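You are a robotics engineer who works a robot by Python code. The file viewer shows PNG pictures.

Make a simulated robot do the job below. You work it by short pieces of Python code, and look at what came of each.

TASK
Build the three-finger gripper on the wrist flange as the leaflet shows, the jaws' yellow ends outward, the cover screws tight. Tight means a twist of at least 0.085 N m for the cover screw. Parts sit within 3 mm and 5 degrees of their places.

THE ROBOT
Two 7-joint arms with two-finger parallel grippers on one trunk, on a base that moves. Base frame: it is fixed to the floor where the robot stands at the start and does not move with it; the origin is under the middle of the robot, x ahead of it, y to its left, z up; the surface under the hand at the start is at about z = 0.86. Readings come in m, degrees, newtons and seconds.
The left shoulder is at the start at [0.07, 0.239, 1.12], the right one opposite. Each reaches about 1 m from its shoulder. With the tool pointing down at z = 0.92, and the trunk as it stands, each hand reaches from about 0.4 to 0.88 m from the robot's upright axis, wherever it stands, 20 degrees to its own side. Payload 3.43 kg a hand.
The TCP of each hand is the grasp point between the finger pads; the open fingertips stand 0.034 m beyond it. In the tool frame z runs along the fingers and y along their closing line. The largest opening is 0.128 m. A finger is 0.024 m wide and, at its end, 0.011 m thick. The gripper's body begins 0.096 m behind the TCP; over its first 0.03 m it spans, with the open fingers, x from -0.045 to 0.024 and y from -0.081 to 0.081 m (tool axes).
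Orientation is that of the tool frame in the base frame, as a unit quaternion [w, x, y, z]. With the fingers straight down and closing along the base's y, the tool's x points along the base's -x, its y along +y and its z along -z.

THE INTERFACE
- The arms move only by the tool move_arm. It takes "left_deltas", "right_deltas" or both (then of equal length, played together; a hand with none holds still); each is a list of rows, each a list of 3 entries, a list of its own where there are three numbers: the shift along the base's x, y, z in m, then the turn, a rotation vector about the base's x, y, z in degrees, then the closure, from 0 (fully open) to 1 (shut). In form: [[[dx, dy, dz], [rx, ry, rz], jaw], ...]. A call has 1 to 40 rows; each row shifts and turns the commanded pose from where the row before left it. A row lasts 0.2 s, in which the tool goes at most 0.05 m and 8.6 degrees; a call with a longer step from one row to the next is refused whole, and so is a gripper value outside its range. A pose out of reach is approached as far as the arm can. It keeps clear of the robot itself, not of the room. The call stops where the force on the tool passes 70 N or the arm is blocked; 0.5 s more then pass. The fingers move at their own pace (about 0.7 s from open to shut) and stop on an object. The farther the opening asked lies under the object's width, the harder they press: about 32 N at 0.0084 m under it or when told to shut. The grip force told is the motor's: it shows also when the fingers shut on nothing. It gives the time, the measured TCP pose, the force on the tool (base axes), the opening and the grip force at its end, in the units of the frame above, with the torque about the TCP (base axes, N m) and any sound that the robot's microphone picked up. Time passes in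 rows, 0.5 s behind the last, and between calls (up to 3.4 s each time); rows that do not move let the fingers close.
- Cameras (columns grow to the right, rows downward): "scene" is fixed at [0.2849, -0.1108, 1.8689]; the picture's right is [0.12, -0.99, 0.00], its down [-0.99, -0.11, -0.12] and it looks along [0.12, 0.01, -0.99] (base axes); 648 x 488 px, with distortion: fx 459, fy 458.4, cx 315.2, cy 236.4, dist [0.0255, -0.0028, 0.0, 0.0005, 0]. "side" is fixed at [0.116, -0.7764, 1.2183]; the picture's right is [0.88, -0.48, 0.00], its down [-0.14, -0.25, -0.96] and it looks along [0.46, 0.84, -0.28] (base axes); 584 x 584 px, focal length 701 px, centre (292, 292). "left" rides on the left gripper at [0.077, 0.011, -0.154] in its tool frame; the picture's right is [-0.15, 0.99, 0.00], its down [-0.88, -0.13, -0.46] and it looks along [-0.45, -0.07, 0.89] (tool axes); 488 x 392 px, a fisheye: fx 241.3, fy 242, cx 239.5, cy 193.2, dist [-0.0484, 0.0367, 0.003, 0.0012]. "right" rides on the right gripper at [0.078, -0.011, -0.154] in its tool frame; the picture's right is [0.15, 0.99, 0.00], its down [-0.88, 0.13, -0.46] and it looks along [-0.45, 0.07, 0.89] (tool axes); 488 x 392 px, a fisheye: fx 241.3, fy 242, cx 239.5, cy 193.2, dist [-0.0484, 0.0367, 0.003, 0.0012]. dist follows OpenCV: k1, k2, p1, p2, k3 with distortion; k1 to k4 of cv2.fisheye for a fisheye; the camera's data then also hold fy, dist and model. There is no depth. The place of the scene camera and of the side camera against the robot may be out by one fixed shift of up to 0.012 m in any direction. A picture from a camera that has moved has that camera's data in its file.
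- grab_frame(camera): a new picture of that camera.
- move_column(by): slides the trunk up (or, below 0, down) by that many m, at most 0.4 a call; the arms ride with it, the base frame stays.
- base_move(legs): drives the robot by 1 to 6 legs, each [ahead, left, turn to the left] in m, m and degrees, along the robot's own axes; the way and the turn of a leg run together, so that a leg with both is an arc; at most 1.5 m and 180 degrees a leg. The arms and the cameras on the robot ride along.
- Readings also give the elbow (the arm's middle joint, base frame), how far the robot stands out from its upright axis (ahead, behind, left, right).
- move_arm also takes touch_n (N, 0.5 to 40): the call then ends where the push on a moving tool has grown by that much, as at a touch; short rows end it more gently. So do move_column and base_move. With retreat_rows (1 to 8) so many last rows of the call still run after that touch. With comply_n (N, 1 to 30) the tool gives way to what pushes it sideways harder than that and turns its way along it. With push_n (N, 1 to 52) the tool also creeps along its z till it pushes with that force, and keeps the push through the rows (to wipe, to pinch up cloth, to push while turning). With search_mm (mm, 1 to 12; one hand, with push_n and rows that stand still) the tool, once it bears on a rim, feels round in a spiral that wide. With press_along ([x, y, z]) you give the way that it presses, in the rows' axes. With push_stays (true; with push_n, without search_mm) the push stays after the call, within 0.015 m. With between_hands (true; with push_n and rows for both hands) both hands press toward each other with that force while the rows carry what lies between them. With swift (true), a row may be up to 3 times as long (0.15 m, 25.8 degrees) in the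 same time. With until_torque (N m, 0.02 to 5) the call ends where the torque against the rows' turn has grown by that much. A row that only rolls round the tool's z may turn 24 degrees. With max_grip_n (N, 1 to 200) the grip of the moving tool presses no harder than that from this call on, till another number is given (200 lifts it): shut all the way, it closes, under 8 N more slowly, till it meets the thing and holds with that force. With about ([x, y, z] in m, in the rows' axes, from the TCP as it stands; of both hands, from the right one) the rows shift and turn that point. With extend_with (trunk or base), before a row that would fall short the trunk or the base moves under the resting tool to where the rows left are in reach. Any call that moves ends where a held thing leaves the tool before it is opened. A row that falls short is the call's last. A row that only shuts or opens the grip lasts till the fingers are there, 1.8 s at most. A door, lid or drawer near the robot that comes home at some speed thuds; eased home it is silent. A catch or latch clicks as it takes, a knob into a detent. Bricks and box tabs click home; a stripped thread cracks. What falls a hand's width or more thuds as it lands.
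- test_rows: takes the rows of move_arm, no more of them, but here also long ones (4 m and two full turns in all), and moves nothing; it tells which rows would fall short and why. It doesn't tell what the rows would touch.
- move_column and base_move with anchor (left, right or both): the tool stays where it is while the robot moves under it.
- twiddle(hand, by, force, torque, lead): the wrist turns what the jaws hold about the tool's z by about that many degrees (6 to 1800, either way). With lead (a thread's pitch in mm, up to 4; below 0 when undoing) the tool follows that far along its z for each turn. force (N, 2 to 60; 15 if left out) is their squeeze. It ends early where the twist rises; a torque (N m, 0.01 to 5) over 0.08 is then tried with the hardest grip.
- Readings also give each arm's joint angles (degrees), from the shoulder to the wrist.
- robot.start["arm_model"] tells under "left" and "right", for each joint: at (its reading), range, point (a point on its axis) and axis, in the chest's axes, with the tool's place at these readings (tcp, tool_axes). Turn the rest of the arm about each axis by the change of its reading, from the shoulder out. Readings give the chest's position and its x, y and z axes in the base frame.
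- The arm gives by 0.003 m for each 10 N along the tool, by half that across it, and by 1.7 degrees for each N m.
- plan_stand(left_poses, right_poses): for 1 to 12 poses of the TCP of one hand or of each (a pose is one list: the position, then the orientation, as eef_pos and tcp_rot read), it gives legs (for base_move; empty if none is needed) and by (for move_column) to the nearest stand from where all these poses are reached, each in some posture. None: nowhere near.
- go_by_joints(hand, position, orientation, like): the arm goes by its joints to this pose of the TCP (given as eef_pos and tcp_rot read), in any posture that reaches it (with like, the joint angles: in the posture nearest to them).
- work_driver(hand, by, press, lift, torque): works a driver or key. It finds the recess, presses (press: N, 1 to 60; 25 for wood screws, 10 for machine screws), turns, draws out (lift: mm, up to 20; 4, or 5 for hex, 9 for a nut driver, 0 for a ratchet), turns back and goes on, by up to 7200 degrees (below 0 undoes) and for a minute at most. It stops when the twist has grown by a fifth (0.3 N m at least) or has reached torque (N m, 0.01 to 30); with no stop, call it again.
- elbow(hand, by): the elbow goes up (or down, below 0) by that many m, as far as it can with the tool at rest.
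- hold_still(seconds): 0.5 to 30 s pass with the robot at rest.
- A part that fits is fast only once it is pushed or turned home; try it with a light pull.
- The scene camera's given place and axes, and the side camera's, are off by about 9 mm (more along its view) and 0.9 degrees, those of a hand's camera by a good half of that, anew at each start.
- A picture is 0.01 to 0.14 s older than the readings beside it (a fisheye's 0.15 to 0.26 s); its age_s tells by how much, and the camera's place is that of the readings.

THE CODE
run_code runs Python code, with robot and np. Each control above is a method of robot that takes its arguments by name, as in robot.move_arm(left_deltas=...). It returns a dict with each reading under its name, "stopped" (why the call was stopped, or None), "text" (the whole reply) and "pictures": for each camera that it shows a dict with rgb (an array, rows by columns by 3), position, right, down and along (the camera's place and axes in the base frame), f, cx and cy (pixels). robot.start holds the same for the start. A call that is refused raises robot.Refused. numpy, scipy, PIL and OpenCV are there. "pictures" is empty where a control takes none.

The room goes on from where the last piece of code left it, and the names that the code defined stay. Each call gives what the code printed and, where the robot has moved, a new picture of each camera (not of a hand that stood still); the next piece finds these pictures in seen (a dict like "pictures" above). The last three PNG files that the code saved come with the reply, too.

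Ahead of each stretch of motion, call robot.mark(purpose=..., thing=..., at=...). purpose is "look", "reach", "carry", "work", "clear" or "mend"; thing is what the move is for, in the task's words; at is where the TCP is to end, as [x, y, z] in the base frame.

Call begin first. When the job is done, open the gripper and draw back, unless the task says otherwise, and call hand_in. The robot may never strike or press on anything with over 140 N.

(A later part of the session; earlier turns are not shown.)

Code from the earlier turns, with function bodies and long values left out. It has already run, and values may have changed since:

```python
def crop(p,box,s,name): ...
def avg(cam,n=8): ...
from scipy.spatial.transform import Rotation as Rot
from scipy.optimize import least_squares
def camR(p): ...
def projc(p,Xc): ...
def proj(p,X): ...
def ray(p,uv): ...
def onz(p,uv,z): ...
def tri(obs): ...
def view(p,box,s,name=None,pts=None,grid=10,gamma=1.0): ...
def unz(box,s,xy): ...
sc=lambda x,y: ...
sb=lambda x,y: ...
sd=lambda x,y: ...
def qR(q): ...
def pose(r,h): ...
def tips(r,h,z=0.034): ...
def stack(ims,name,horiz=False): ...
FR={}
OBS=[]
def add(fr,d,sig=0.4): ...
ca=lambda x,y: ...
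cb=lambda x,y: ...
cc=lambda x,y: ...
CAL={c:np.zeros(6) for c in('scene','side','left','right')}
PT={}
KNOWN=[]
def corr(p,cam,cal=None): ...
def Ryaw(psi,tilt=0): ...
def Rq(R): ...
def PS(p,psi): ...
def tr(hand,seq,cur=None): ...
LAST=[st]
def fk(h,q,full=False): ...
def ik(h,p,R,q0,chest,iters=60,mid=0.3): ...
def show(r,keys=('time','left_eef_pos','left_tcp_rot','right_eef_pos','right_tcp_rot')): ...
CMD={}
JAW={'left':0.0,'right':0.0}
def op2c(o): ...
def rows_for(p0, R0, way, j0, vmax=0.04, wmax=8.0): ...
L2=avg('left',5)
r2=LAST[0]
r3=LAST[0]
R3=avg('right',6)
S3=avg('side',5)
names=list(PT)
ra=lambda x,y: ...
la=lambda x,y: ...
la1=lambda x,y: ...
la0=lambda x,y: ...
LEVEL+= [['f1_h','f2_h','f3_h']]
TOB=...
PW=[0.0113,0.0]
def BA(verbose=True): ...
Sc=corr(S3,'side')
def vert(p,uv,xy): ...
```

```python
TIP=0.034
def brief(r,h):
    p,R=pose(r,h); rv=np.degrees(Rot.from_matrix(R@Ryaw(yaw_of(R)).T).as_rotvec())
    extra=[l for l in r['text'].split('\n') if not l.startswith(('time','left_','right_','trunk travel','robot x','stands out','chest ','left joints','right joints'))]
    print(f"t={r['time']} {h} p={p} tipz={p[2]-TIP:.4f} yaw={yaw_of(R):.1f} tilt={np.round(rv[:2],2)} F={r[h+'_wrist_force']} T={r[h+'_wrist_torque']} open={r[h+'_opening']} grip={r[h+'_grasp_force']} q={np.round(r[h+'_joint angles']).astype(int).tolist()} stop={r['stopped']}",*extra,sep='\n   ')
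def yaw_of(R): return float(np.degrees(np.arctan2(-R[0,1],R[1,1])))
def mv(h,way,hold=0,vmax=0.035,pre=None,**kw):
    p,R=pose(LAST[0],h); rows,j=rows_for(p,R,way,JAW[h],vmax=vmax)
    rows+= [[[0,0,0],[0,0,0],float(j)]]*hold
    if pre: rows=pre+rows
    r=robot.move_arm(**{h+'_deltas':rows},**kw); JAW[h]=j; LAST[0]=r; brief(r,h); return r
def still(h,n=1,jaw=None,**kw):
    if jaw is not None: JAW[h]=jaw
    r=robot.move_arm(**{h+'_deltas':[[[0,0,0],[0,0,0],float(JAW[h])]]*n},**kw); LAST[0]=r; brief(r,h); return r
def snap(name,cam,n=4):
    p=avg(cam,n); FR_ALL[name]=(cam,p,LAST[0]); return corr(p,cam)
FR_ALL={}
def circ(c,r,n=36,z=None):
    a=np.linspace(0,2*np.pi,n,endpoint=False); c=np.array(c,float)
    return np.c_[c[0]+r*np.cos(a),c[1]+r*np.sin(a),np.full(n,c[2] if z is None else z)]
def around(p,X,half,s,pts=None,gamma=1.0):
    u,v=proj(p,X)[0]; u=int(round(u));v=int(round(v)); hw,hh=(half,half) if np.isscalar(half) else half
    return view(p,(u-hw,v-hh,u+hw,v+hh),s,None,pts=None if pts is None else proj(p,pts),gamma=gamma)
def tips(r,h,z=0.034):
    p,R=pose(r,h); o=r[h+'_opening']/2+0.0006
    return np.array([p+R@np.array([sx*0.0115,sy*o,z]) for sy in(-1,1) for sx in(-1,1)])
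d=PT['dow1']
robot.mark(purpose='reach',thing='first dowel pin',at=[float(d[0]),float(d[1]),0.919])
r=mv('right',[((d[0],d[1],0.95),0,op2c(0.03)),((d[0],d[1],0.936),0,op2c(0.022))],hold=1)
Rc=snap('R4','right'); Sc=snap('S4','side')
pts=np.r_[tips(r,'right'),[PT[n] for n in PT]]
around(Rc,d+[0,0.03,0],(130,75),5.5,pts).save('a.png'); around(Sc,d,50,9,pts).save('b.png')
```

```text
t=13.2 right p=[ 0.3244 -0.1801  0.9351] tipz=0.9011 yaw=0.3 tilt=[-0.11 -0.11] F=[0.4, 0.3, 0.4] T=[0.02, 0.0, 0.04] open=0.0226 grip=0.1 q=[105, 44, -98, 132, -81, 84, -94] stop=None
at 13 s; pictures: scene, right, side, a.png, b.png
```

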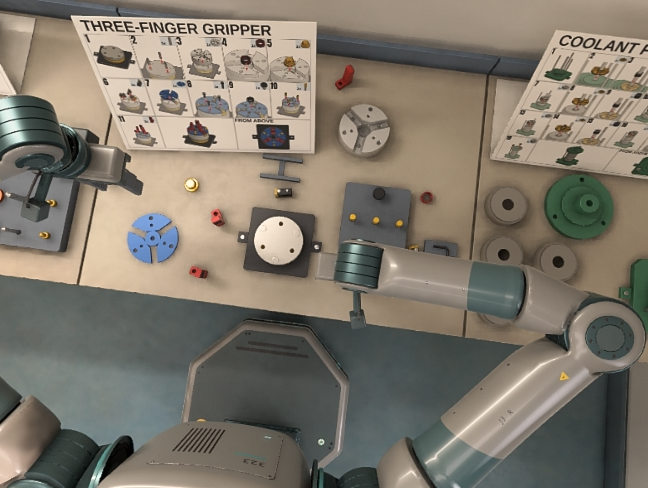

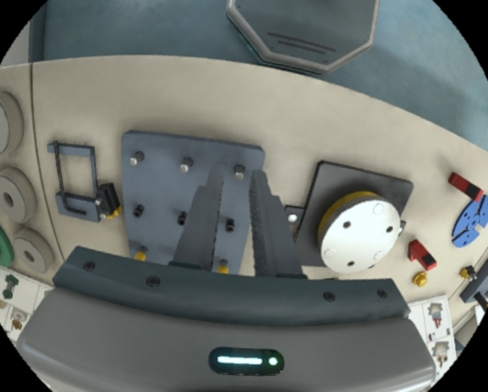

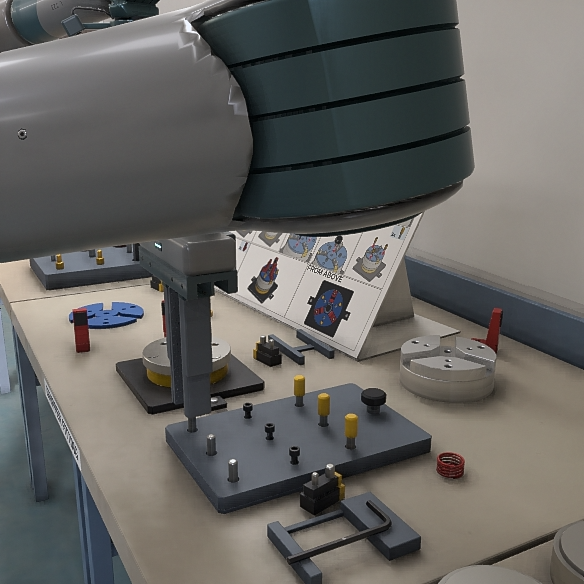

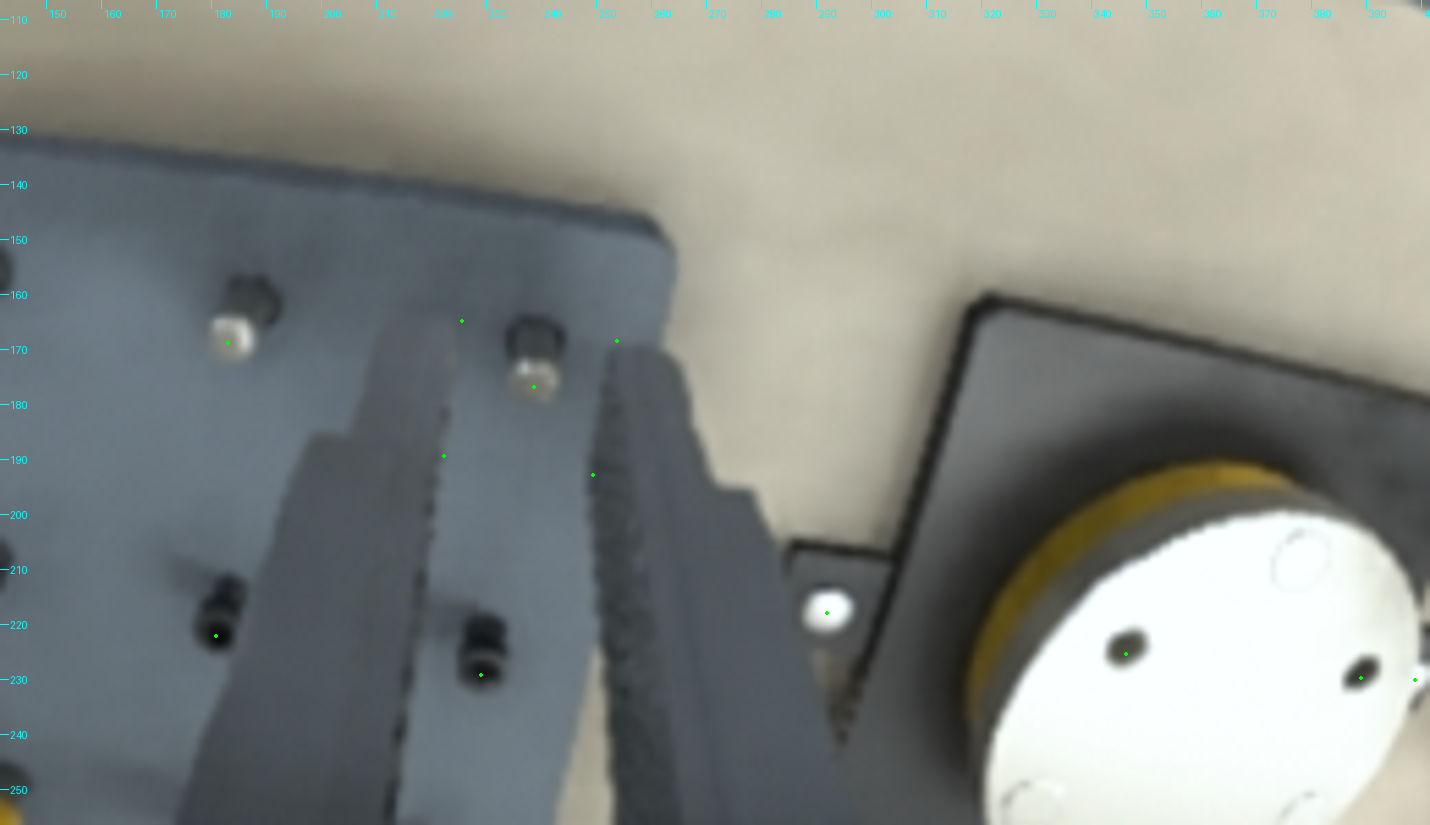

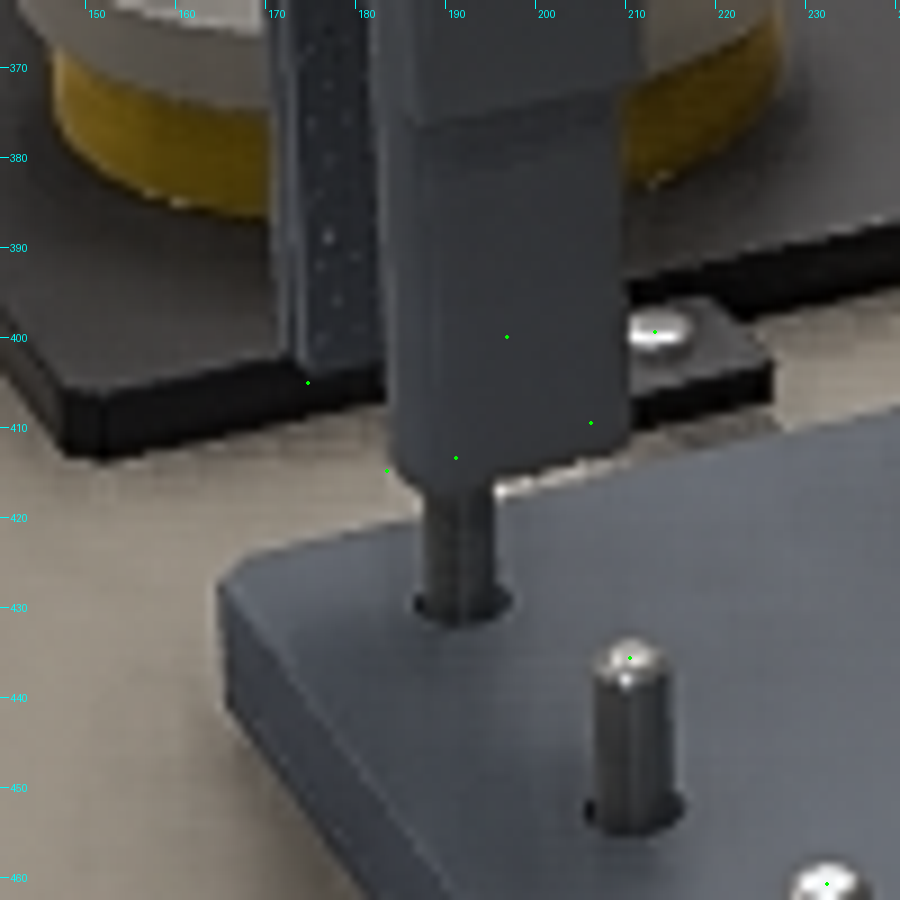

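```python
def box_of(p,X,half):
    u,v=proj(p,X)[0]; u=int(round(u));v=int(round(v)); hw,hh=(half,half) if np.isscalar(half) else half
    return (u-hw,v-hh)
b=box_of(Rc,d+[0,0.03,0],(130,75)); ra=lambda x,y: unz(b,5.5,(x,y))
FR['R4']=FR_ALL['R4']; FR['S4']=FR_ALL['S4']
def blob(p,uv,rad=5,dark=True):
    g=p['rgb'].astype(float).mean(2); u,v=uv
    for it in range(3):
        ys,xs=np.mgrid[int(round(v))-rad-1:int(round(v))+rad+2,int(round(u))-rad-1:int(round(u))+rad+2]
        w=g[ys,xs]; rr=np.hypot(xs-u,ys-v); m=rr<=rad
        if not dark: w=-w
        bg=np.median(w[(rr>rad-1.5)&m]); lo=w[m].min()
        ww=np.clip((bg-w)/(bg-lo)-0.3,0,0.4)*m
        u,v=(xs*ww).sum()/ww.sum(),(ys*ww).sum()/ww.sum()
    return np.array([u,v])
o={n:blob(Rc,proj(Rc,PT[n])[0],7) for n in('fh_L','fh_R','fh_far')}
for n in o: print(n,o[n]-proj(Rc,PT[n])[0])
o.update({'dow1':ra(534,380),'dow2':ra(233,338),'scr1':ra(482,671),'scr2':ra(217,632),'tabR':ra(828,610)})
add('R4',o,0.35)
TOB+=[('R4','right',1,-1,ra(456,318),.7),('R4','right',1,1,ra(606,347),.6),('S4','right',1,1,unz(box_of(Sc,d,50),9,(306,378)),.6),('S4','right',1,-1,unz(box_of(Sc,d,50),9,(392,468)),.6)]
BA(1); print({n:PT[n] for n in('dow1','dow2','dow3','fh_L','fh_R','fh_far')})
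d=PT['dow1']
r=mv('right',[((d[0],d[1],0.919),0,op2c(0.02))])
r=still('right',1,jaw=1.0)
Rc=snap('R5','right'); Sc=snap('S5','side')
pts=np.r_[tips(r,'right'),[PT[n] for n in PT]]
stack([around(Rc,d,40,9,pts), around(Sc,d,40,9,pts)],'a.png',True)
```

```text
fh_L [ 0.1417 -0.8975]
fh_R [ 0.0615 -1.0317]
fh_far [ 0.2609 -0.7901]
cost 64.7 n 536 pw [0.0114 0.0008]
scene [1.1288 9.0673 2.788 ] [-0.0862  0.4606 -0.3258] +- [3.5 4.8 1.3]
side [-9.2895  9.8982  9.9949] [-0.574   0.4001 -0.0515] +- [0.9 0.7 0.8]
left [5.1658 1.8826 4.8922] [-0.1042  0.1171 -0.4127] +- [0.6 0.6 0.8]
right [ 1.8498 -5.4884 -2.5228] [-0.0551  0.0717  0.1186] +- [0.5 0.6 0.6]
  res S0 f1_h [-2.   0.3]
  res L0 ('left', 1, -1) [-1.6  0.9]
  res L0 ('left', -1, 1) [-2.6  0.5]
  res L2 ('left', 1, -1) [ 1.4 -0.5]
  res L2 ('left', -1, -1) [ 1.  -0.6]
  res S3 ('right', 1, -1) [ 1.6 -0.3]
  res R4 ('right', 1, 1) [ 1.8 -0.9]
{'R0': [-0.2, 0.0, 0.1], 'L0': [-0.1, -0.2, 0.3], 'R1': [0.1, -0.1, -0.1], 'L1': [0.2, 0.0, -0.2], 'L2': [0.3, -0.1, -0.0], 'R3': [0.3, 0.3, 0.1], 'R4': [0.4, -0.1, 0.2]}
{'dow1': array([ 0.3252, -0.1792,  0.8936]), 'dow2': array([ 0.3246, -0.2287,  0.8935]), 'dow3': array([ 0.324 , -0.2787,  0.8936]), 'fh_L': array([0.3592, 0.0013, 0.8994]), 'fh_R': array([ 0.3587, -0.0609,  0.8994]), 'fh_far': array([ 0.4128, -0.0304,  0.8994])}
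t=14.1 right p=[ 0.3257 -0.1798  0.9205] tipz=0.8865 yaw=-0.5 tilt=[-0.   -0.11] F=[-0.5, -0.5, 0.3] T=[0.01, 0.01, 0.03] open=0.0202 grip=0.1 q=[103, 44, -99, 132, -83, 84, -92] stop=None
t=14.7 right p=[ 0.3258 -0.1798  0.9206] tipz=0.8866 yaw=-0.5 tilt=[-0.   -0.11] F=[0.2, -0.6, 0.5] T=[0.04, 0.0, 0.0] open=0.0064 grip=31.7 q=[103, 44, -99, 132, -83, 84, -92] stop=None
at 15 s; pictures: scene, right, side, a.png
```

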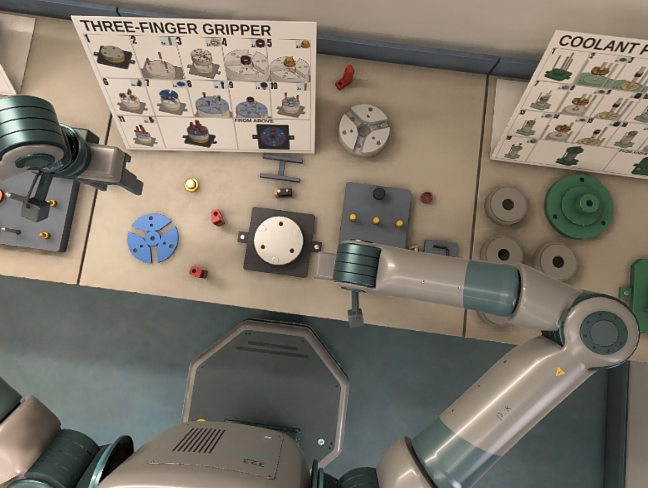

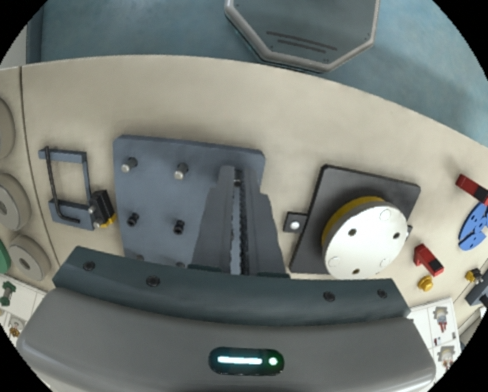

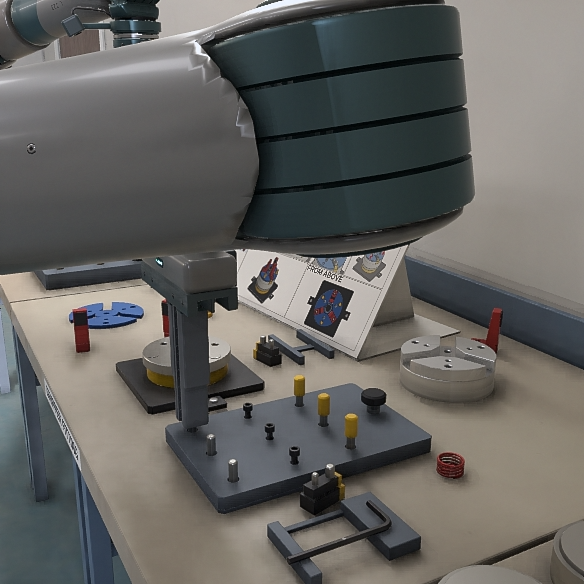

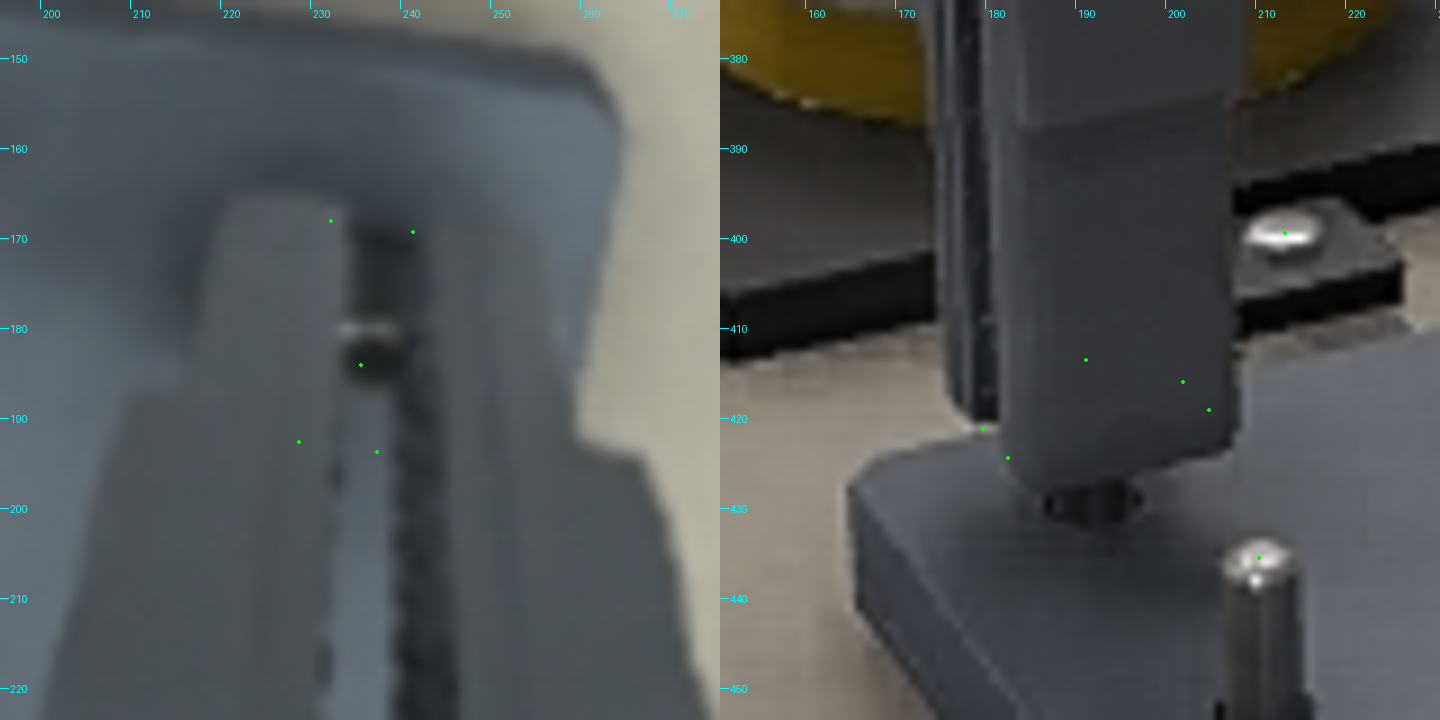

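```python
FR_ALL.update(FR)
for f,(c,p,r) in FR_ALL.items():
    if c in('left','right'):
        t,R=pose(r,c); Rr=R.T@camR(p)
        print(f,np.round(R.T@(p['position']-t)*1e3,2),np.round(Rot.from_matrix(Rr).as_euler('zyx',degrees=True),2), 'cam yaw', np.round(np.degrees(np.arctan2(p['right'][0],p['right'][1])),2),p['position'],t)
print(LAST[0]['pictures']['right']['position'], LAST[0]['pictures']['right']['right'])
for i in range(2):
    g=robot.grab_frame(camera='right')['pictures']['right']; print(repr(g['position']),g['right'])
```

```text
R4 [  76.46  -11.55 -154.53] [ 80.68 -26.86  -4.27] cam yaw -8.64 [ 0.2477 -0.1918  1.0895] [ 0.3244 -0.1801  0.9351]
R5 [  77.52   -9.32 -152.96] [ 80.58 -26.73  -4.16] cam yaw -7.94 [ 0.2479 -0.1885  1.0734] [ 0.3258 -0.1798  0.9206]
R0 [  76.08  -10.75 -154.1 ] [ 80.47 -26.79  -4.37] cam yaw -8.38 [ 0.373  -0.4111  1.2667] [ 0.4491 -0.4005  1.1126]
L0 [  76.9   12.6 -154. ] [ 99.29 -26.8    4.11] cam yaw 8.28 [0.4444 0.0416 1.3541] [0.5213 0.029  1.2001]
R1 [  76.08  -10.65 -153.  ] [ 80.63 -26.69  -4.41] cam yaw -8.25 [ 0.2504 -0.4128  1.2667] [ 0.3265 -0.4023  1.1137]
L1 [  77.51   11.2  -154.55] [ 99.44 -26.83   4.15] cam yaw 8.41 [0.323  0.0395 1.3552] [0.4002 0.0283 1.2005]
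L2 [  76.54   10.79 -154.6 ] [ 99.35 -26.81   4.26] cam yaw 8.57 [0.344  0.2519 1.2551] [0.4205 0.2408 1.1005]
R3 [  78.09  -11.46 -152.19] [ 80.68 -26.97  -4.28] cam yaw -8.19 [ 0.2506 -0.1913  1.173 ] [ 0.3281 -0.18    1.0205]
Traceback (most recent call last):
  File "code17", line 7, in <module>
    print(LAST[0]['pictures']['right']['position'], LAST[0]['pictures']['right']['right'])
          ~~~~~~~~~~~~~~~~~~~^^^^^^^^^
KeyError: 'right'
at 15 s; pictures: none, as the robot has not moved
```

```python
MNT={}
for h,t0 in (('right',[0.0775,-0.011,-0.1538]),('left',[0.077,0.011,-0.154])):
    Rs=[pose(r,c)[1].T@camR(p) for f,(c,p,r) in FR_ALL.items() if c==h]
    MNT[h]=(np.array(t0),Rot.from_matrix(Rs).mean().as_matrix())
def toolpose0(p,r,h):
    # fuse the reading and the picture's data
    t,R=pose(r,h); Rc_=camR(p)@MNT[h][1].T; tc=np.array(p['position'])-Rc_@MNT[h][0]
    return (t+tc)/2,Rc_
def camfrom(p,h,t,R,cal=None):
    c=CAL[h] if cal is None else cal
    q=dict(p); R0=R@MNT[h][1]; q['position']=t+R@MNT[h][0]+R0@c[:3]
    q['right'],q['down'],q['along']=(R0@Rot.from_rotvec(c[3:]).as_matrix()).T; return q
FR['R5']=FR_ALL['R5']
Rc=corr(FR['R5'][1],'right')
o={n:blob(Rc,proj(Rc,PT[n])[0],7) for n in('fh_L','fh_R','fh_far')}
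o['tabR']=blob(Rc,proj(Rc,PT['tabR'])[0],7,False)
for n in o: print(n,o[n]-proj(Rc,PT[n])[0])
add('R5',o,0.3)
view(Rc,(100,140,420,290),4.5,'a.png',pts=proj(Rc,[PT[n] for n in PT]),gamma=0.8)
```

```text
fh_L [ 0.7181 -1.1169]
fh_R [ 1.0536 -1.2296]
fh_far [ 0.965  -1.0798]
tabR [ 1.2218 -0.7942]
at 15 s; pictures: a.png
```

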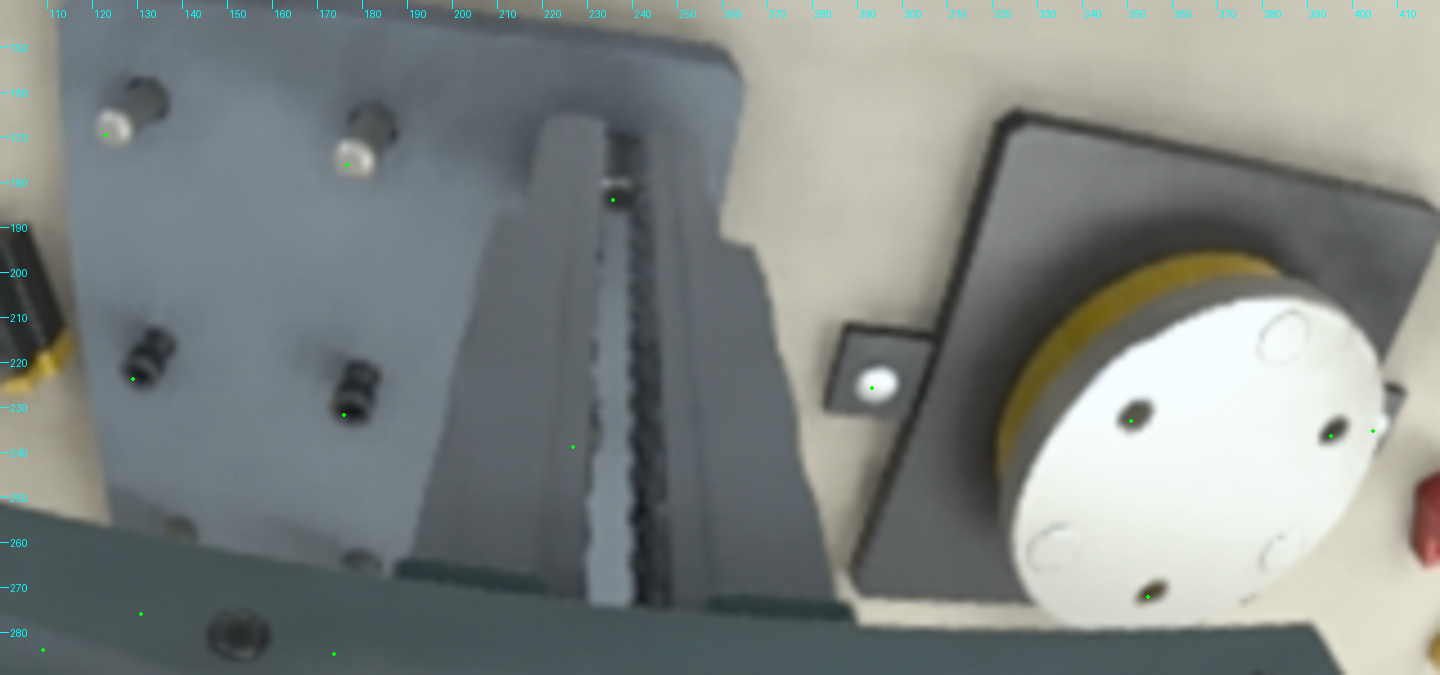

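```python
ra=lambda x,y: unz((100,140),4.5,(x,y))
add('R5',{'dow2':ra(355,160),'dow3':ra(114,128),'scr2':ra(351,409),'scr3':ra(140,371)},0.35)
TOB+=[('R5','right',1,-1,unz((196,144),9,(345,208)),.6),('R5','right',1,1,unz((196,144),9,(424,226)),.7)]
from scipy.sparse import lil_matrix
TP={}
def BA(verbose=True):
    cams=list(CAL); names=sorted({o[1] for o in OBS}); N=len(names)
    for n in names:
        if n not in PT:
            ob=[(corr(FR[o[0]][1],FR[o[0]][0]),o[2]) for o in OBS if o[1]==n]
            PT[n]=tri(ob)[0] if len(ob)>1 else onz(ob[0][0],ob[0][1],0.89)
    keys={}
    for f,(c,p,r) in FR.items():
        if c in('left','right'): keys[(r['time'],c)]=toolpose0(p,r,c)+(0.00045,)
    for t in TOB:
        r=FR[t[0]][2]
        if (r['time'],t[1]) not in keys: keys[(r['time'],t[1])]=pose(r,t[1])+(0.0006,)
    K=list(keys); ki={k:i for i,k in enumerate(K)}; ks=np.array([keys[k][2] for k in K])[:,None]
    x0=np.concatenate([CAL[c] for c in cams]+[PT[n] for n in names]+[PW]+[np.zeros(6*len(K))])
    idx={n:i for i,n in enumerate(names)}
    byf={f:[o for o in OBS if o[0]==f] for f in FR}
    base={f:(np.array(FR[f][1]['position']),camR(FR[f][1])) for f in FR}
    ob_i={f:[idx[o[1]] for o in byf[f]] for f in FR}; ob_uv={f:np.array([o[2] for o in byf[f]]) for f in FR}; ob_s={f:np.array([o[3] for o in byf[f]])[:,None] for f in FR}
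    tb={f:[t for t in TOB if t[0]==f] for f in FR}
    def res(x,det=False):
        cal={c:(x[6*i:6*i+3],Rot.from_rotvec(x[6*i+3:6*i+6]).as_matrix()) for i,c in enumerate(cams)}; X=x[24:24+3*N].reshape(-1,3); pw,dg=x[24+3*N:26+3*N]
        df=x[26+3*N:].reshape(-1,6); dR=Rot.from_rotvec(df[:,3:]).as_matrix()
        tp={k:(keys[k][0]+df[i,:3],dR[i]@keys[k][1]) for i,k in enumerate(K)}
        out=[];D=[]
        for f,(cam,pic,r) in FR.items():
            c=cal[cam]
            if cam in MNT: t,Rt=tp[(r['time'],cam)]; p0=t+Rt@MNT[cam][0]; R0=Rt@MNT[cam][1]
            else: p0,R0=base[f]
            pos=p0+R0@c[0]; R=R0@c[1]
            if byf[f]:
                e=projc(pic,(X[ob_i[f]]-pos)@R)-ob_uv[f]
                out.append((e/ob_s[f]).ravel())
                if det: D+=[(f,o[1],ee) for o,ee in zip(byf[f],e)]
            for t in tb[f]:
                tt,Rt=tp[(r['time'],t[1])]
                e=projc(pic,(tt+Rt@np.array([t[2]*pw,t[3]*(r[t[1]+'_opening']/2+dg),0.034])-pos)@R)[0]-t[4]
                out.append(e/t[5])
                if det: D.append((f,t[1:4],e))
        for i,c in enumerate(cams):
            s=(0.012,0.016) if c in('scene','side') else (0.004,0.008)
            out.append(x[6*i:6*i+3]/s[0]); out.append(x[6*i+3:6*i+6]/s[1])
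        out.append((df[:,:3]/ks).ravel()); out.append((df[:,3:]/0.001).ravel())
        for g in LEVEL:
            z=np.array([X[idx[n],2] for n in g if n in idx])
            if len(z)>1: out.append((z-z.mean())/0.00015)
        for n,a,v,s in KNOWN:
            if n in idx: out.append([(X[idx[n],a]-v)/s])
        out.append([(pw-0.011)/0.001,dg/0.001])
        return (D,tp) if det else np.concatenate(out)
    s=least_squares(res,x0,loss='soft_l1',f_scale=2,x_scale=1e-3,max_nfev=20)
    x=s.x
    for i,c in enumerate(cams): CAL[c]=x[6*i:6*i+6]
    for n in names: PT[n]=x[24+3*idx[n]:27+3*idx[n]]
    PW[:]=list(x[24+3*N:26+3*N])
    cov=np.linalg.pinv(s.jac.T@s.jac); sdv=np.sqrt(np.diag(cov)); D,tp=res(x,True); TP.update(tp)
    if verbose:
        print('cost',round(s.cost,1),'n',len(s.fun),'pw',np.array(PW))
        for i,c in enumerate(cams): print(c,CAL[c][:3]*1e3,np.degrees(CAL[c][3:]),'+-',np.round(sdv[6*i:6*i+3]*1e3,1))
        for f,n,e in D:
            if np.abs(e).max()>0.9: print('  res',f,n,np.round(e,1))
        print({k:np.round(d[:3]*1e3,1).tolist() for k,d in zip(K,x[26+3*N:].reshape(-1,6))})
        if verbose>1:
            for n in names: print(n,PT[n],np.round(sdv[24+3*idx[n]:27+3*idx[n]]*1e3,1))
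BA(1)
print({n:PT[n] for n in('dow1','dow2','dow3','fh_L','fh_R','fh_far')})
t,R=TP[(LAST[0]['time'],'right')]; print(t,'dowel top in tool',R.T@(PT['dow1']-t))
q=camfrom(FR['R5'][1],'right',t,R); X=onz(q,unz((196,144),9,(368,350)),PT['dow1'][2]); print('seen',R.T@(X-t))
```

```text
cost 53.3 n 562 pw [0.0115 0.0008]
scene [-0.0091  8.3098  1.6788] [-0.1131  0.4977 -0.3812] +- [3.5 4.9 1.3]
side [-8.6961 10.4685  9.6974] [-0.5264  0.352  -0.1389] +- [1.  0.8 1. ]
left [5.2176 2.2838 4.6759] [-0.0858  0.2256 -0.419 ] +- [0.5 0.5 0.7]
right [ 1.6989 -3.999  -2.3828] [0.0286 0.1037 0.0612] +- [0.4 0.5 0.5]
  res S0 f1_h [-1.9  0.3]
  res L0 ('left', -1, 1) [-1.1 -0.1]
  res R4 ('right', 1, 1) [ 1.  -0.8]
  res S4 ('right', 1, 1) [ 1.2 -0.5]
  res R5 ('right', 1, 1) [ 0.5 -1.2]
{(0.0, 'right'): [0.1, 0.1, -0.2], (0.0, 'left'): [-0.3, 0.1, 0.2], (2.1, 'right'): [0.2, -0.1, -0.2], (2.1, 'left'): [0.1, 0.1, -0.1], (4.8, 'left'): [0.4, -0.1, 0.1], (11.9, 'right'): [-0.5, 0.6, 0.0], (13.2, 'right'): [0.2, -0.2, 0.2], (14.7, 'right'): [-0.1, -0.4, 0.0]}
{'dow1': array([ 0.3255, -0.1788,  0.8931]), 'dow2': array([ 0.3251, -0.2285,  0.8931]), 'dow3': array([ 0.3243, -0.2786,  0.8931]), 'fh_L': array([0.3594, 0.002 , 0.899 ]), 'fh_R': array([ 0.3589, -0.0603,  0.899 ]), 'fh_far': array([ 0.413 , -0.0298,  0.8991])}
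[ 0.3256 -0.1795  0.9202] dowel top in tool [0.0001 0.0008 0.027 ]
seen [ 0.0002 -0.      0.027 ]
at 15 s; pictures: none, as the robot has not moved
```

```python
CMD['right']=[np.array([0.3256,-0.1793,0.9200]),Ryaw(0)]   # best estimate of the commanded pose
def mv(h,way,hold=0,vmax=0.035,pre=None,**kw):
    p,R=CMD[h]; rows,j=rows_for(p,R,way,JAW[h],vmax=vmax)
    rows+= [[[0,0,0],[0,0,0],float(j)]]*hold
    if pre: rows=pre+rows
    r=robot.move_arm(**{h+'_deltas':rows},**kw); JAW[h]=j; LAST[0]=r; brief(r,h)
    w=way[-1]; CMD[h]=[np.array(w[0],float),w[1] if not np.isscalar(w[1]) else Ryaw(w[1])]
    e=pose(r,h)[0]-CMD[h][0]; print('   meas-cmd mm',np.round(e*1e3,1))
    if r['stopped'] or 'push_n' in kw or np.abs(e).max()>0.003: CMD[h][0]=pose(r,h)[0]
    return r
hL=PT['fh_L']
robot.mark(purpose='carry',thing='first dowel pin to the left hole of the wrist flange',at=[float(hL[0]),float(hL[1]),0.944])
p=CMD['right'][0]
r=mv('right',[(p+[0,0,0.02],0,None,0.012),(p+[0.002,0.008,0.045],0,None),(p+[0.008,0.04,0.058],0,None),((hL[0]-0.004,hL[1]-0.025,0.976),0,None),((hL[0],hL[1],0.963),0,None,0.02)],hold=1)
Rc=snap('R6','right'); Sc=snap('S6','side')
pts=np.r_[tips(r,'right'),[PT[n] for n in PT]]
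stack([around(Rc,hL+[0.015,-0.03,0],(80,60),5,pts), around(Sc,hL+[0,0,0.01],40,9,pts)],'a.png',True)
```

```text
t=17.8 right p=[0.3602 0.0042 0.9643] tipz=0.9303 yaw=-0.5 tilt=[-0.   -0.11] F=[-0.8, 0.4, -0.6] T=[0.0, -0.01, -0.02] open=0.0064 grip=32.0 q=[106, 17, -95, 113, -76, 84, -85] stop=None
   meas-cmd mm [0.8 2.2 1.3]
at 18 s; pictures: scene, right, side, a.png
```

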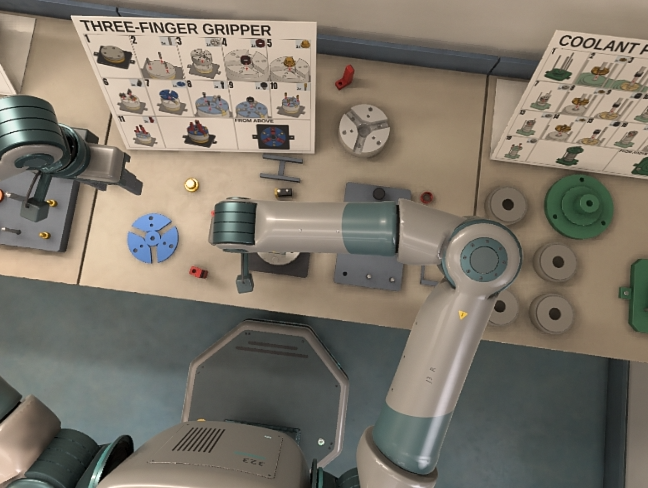

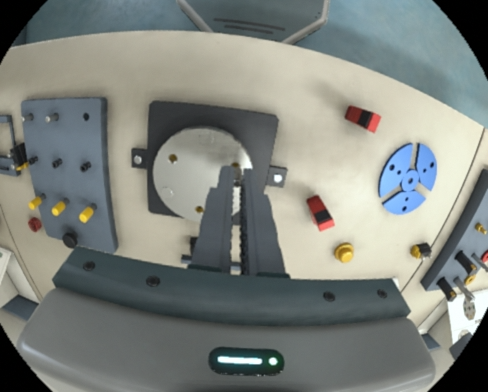

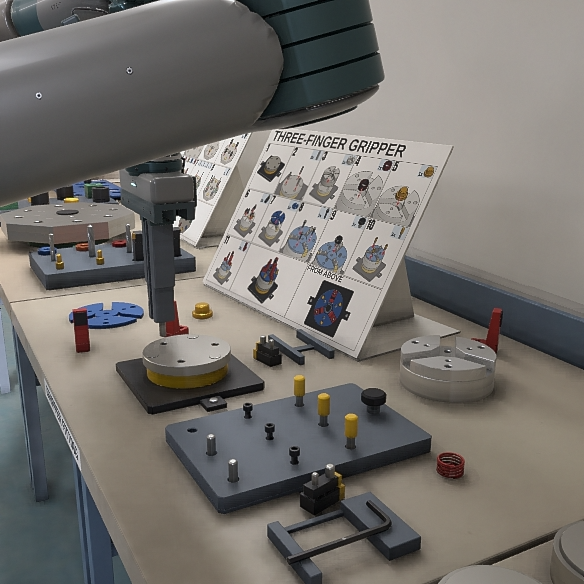

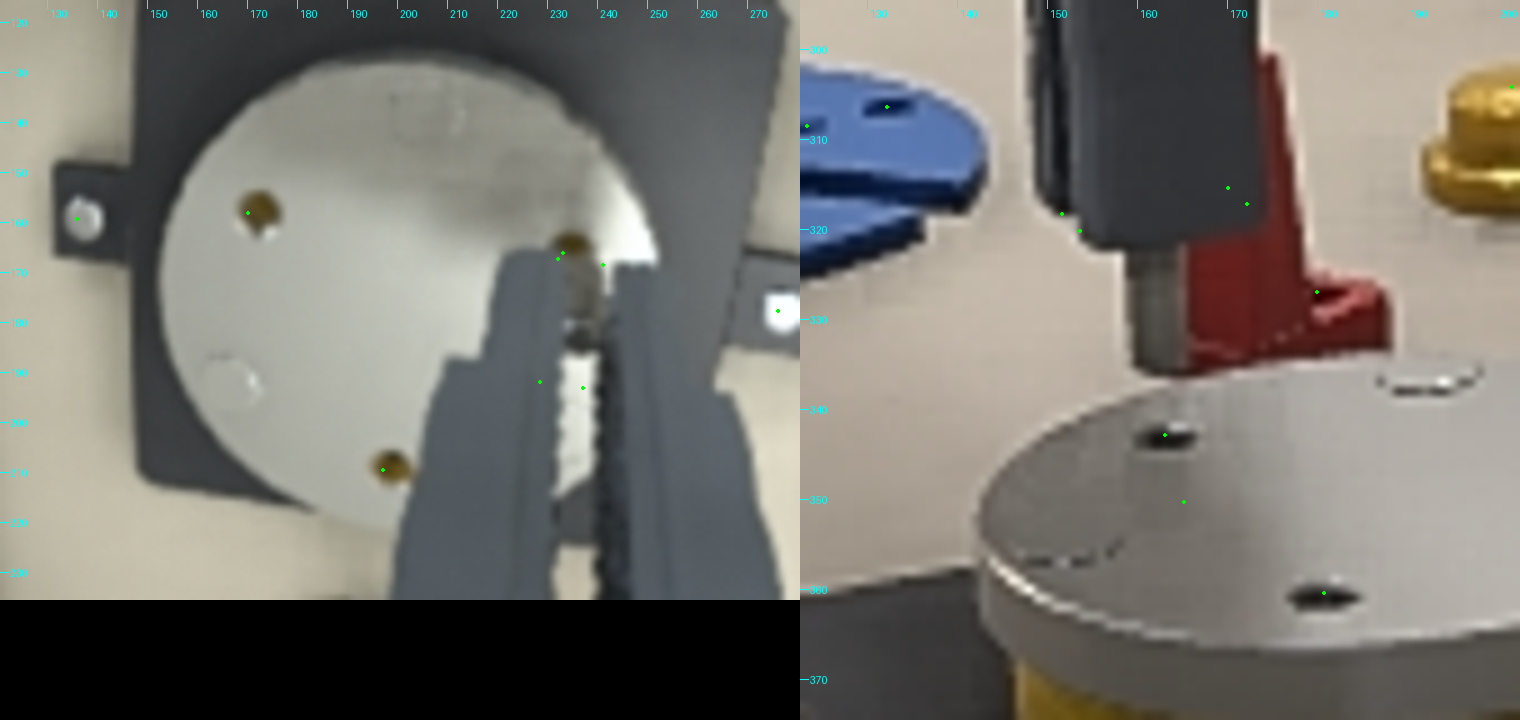

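```python
def pnp(name,obs,h=None,verbose=True,prior=None):
    c,p,r=FR_ALL[name]; h=c; t0,R0=toolpose0(p,r,h)
    X=np.array([PT[n] for n in obs]); uv=np.array(list(obs.values()))
    def res(x):
        q=camfrom(p,h,t0+x[:3],Rot.from_rotvec(x[3:]).as_matrix()@R0)
        return np.r_[((proj(q,X)-uv)/0.3).ravel(),x[:3]/0.0007,x[3:]/0.001]
    s=least_squares(res,np.zeros(6),loss='soft_l1',x_scale=1e-3); t=t0+s.x[:3]; R=Rot.from_rotvec(s.x[3:]).as_matrix()@R0
    q=camfrom(p,h,t,R); TP[(r['time'],h)]=(t,R)
    if verbose: print(name,'true tcp',t,'yaw',round(yaw_of(R),2),'vs cmd mm',np.round((t-CMD[h][0])*1e3,1),'res',{n:np.round(e,1).tolist() for n,e in zip(obs,proj(q,X)-uv)})
    return q,t,R
def auto(name,dark=(),bright=(),rad=7):
    c,p,r=FR_ALL[name]; q=camfrom(p,c,*toolpose0(p,r,c)); o={}
    for n in dark: o[n]=blob(p,proj(q,PT[n])[0],rad)
    for n in bright: o[n]=blob(p,proj(q,PT[n])[0],rad,False)
    return o
o=auto('R6',['fh_R','fh_far'],['tabR','tabL'])
o.update(auto('R6',['cover','cv_far','cv_R','cv_L'],rad=4))
q,t,R=pnp('R6',o); FR['R6']=FR_ALL['R6']; add('R6',o,0.35)
print('hole in tool',R.T@(PT['fh_L']-t))
r=mv('right',[((hL[0],hL[1],0.956),0,None),((hL[0],hL[1],0.936),0,None,0.003)],touch_n=5)
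```

```text
R6 true tcp [0.3599 0.0038 0.9631] yaw -0.32 vs cmd mm [0.5 1.8 0.1] res {'fh_R': [-0.3, 0.2], 'fh_far': [-3.3, -0.6], 'tabR': [0.8, 0.0], 'tabL': [0.3, -0.4], 'cover': [-0.1, -0.0], 'cv_far': [0.0, -0.0], 'cv_R': [0.1, 0.2], 'cv_L': [-0.0, 0.2]}
hole in tool [ 0.0006 -0.0017  0.0641]
t=19.1 right p=[0.3598 0.0044 0.9539] tipz=0.9199 yaw=-0.5 tilt=[0. 0.] F=[-0.2, 0.0, -0.5] T=[0.02, -0.01, 0.0] open=0.0064 grip=32.2 q=[105, 17, -96, 114, -77, 83, -84] stop=stopped in row 4 (right hand): the force on the tool changed by as much as was asked; the commanded pose now lies on the row's line, as far along as the tool got
   stopped in row 4 (right hand): the force on the tool changed by as much as was asked; the commanded pose now lies on the row's line, as far along as the tool got
   meas-cmd mm [ 0.4  2.4 17.9]
at 19 s; pictures: scene, right, side
```

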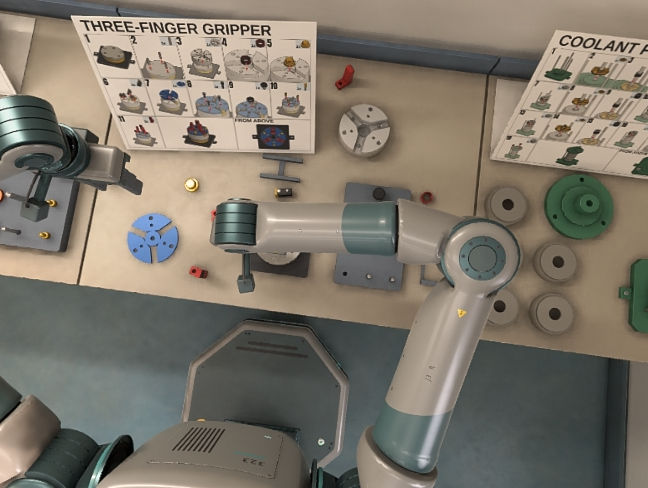

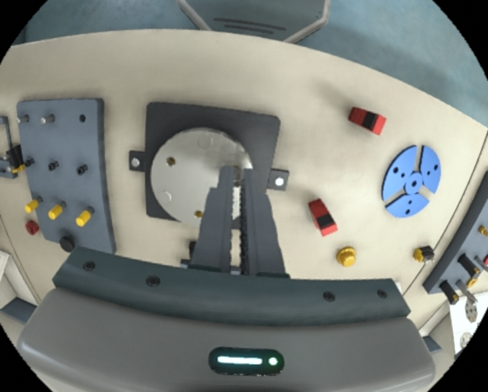

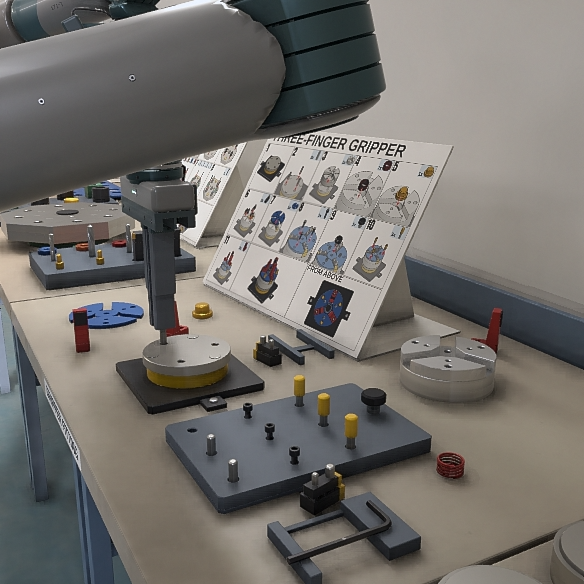

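```python
OBS[:]=[o for o in OBS if not(o[0]=='R6' and o[1]=='fh_far')]
Rc=snap('R7','right'); Sc=snap('S7','side')
o=auto('R7',['fh_R'],['tabR','tabL']); o.update(auto('R7',['cover','cv_far','cv_R','cv_L'],rad=4))
q,t,R=pnp('R7',o); print('hole in tool',R.T@(PT['fh_L']-t))
pts=np.r_[[t+R@np.array([0,0,z]) for z in(0.027,0.055)],[PT[n] for n in PT]]
stack([around(q,hL+[0.015,-0.03,0],(80,60),5,pts), around(Sc,hL+[0,0,0.01],30,12,pts)],'a.png',True)
```

```text
R7 true tcp [0.3599 0.0037 0.9544] yaw -0.39 vs cmd mm [ 0.1 -0.7  0.5] res {'fh_R': [-0.6, 0.2], 'tabR': [0.3, 0.0], 'tabL': [-0.1, -0.5], 'cover': [0.2, -0.0], 'cv_far': [-0.1, -0.1], 'cv_R': [0.1, 0.1], 'cv_L': [0.1, 0.0]}
hole in tool [ 0.0005 -0.0016  0.0553]
at 19 s; pictures: a.png
```

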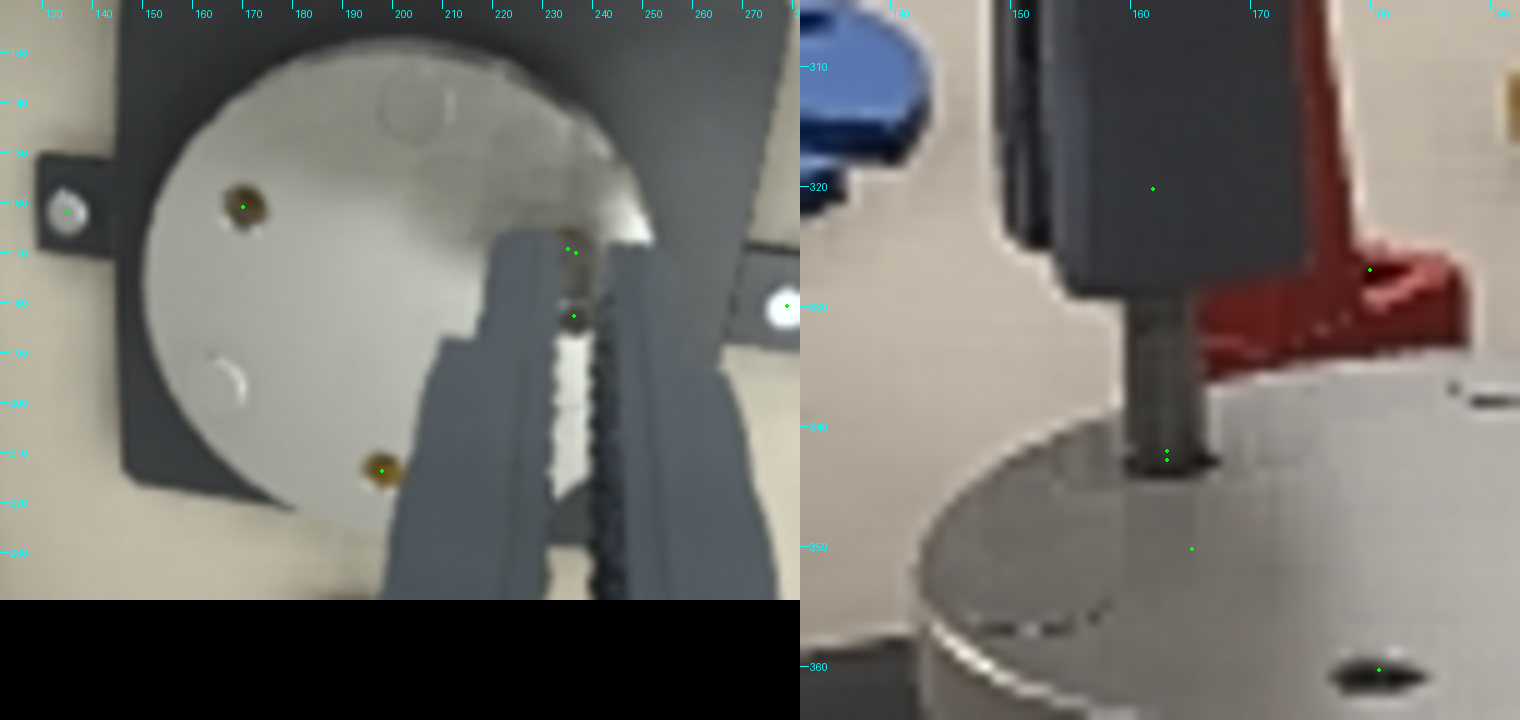

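```python
CMD['right'][0]=t.copy()
robot.mark(purpose='work',thing='press the first dowel pin into the wrist flange',at=[float(hL[0]),float(hL[1]),0.94])
r=mv('right',[((hL[0]+0.0001,hL[1],t[2]+0.0003),0,None)])
r=still('right',3,push_n=20,search_mm=3)
Sc=snap('S8','side',3); Rc=snap('R8','right',3)
stack([around(Rc,hL+[0.015,-0.03,0],(80,60),5), around(Sc,hL+[0,0,0.01],30,12)],'a.png',True)
```

```text
t=19.7 right p=[0.359  0.0015 0.9545] tipz=0.9205 yaw=-0.5 tilt=[-0.   -0.11] F=[0.3, 0.6, -0.1] T=[-0.04, -0.02, 0.0] open=0.0064 grip=32.2 q=[105, 17, -96, 114, -77, 83, -84] stop=None
   meas-cmd mm [-0.5 -0.5 -0.2]
t=29.3 right p=[0.3614 0.0043 0.9419] tipz=0.9079 yaw=-0.2 tilt=[-3.32  1.5 ] F=[-1.0, 1.0, -0.3] T=[0.05, 0.0, -0.02] open=0.0064 grip=32.5 q=[104, 15, -97, 111, -77, 86, -85] stop=stopped in row 3 (right hand): it sank and bears again, or is held from two sides; the commanded pose is now the measured one
   the right tool went since the first touch: [0.0017, 0.003, -0.0007]
   stopped in row 3 (right hand): it sank and bears again, or is held from two sides; the commanded pose is now the measured one
at 29 s; pictures: scene, right, side, a.png
```

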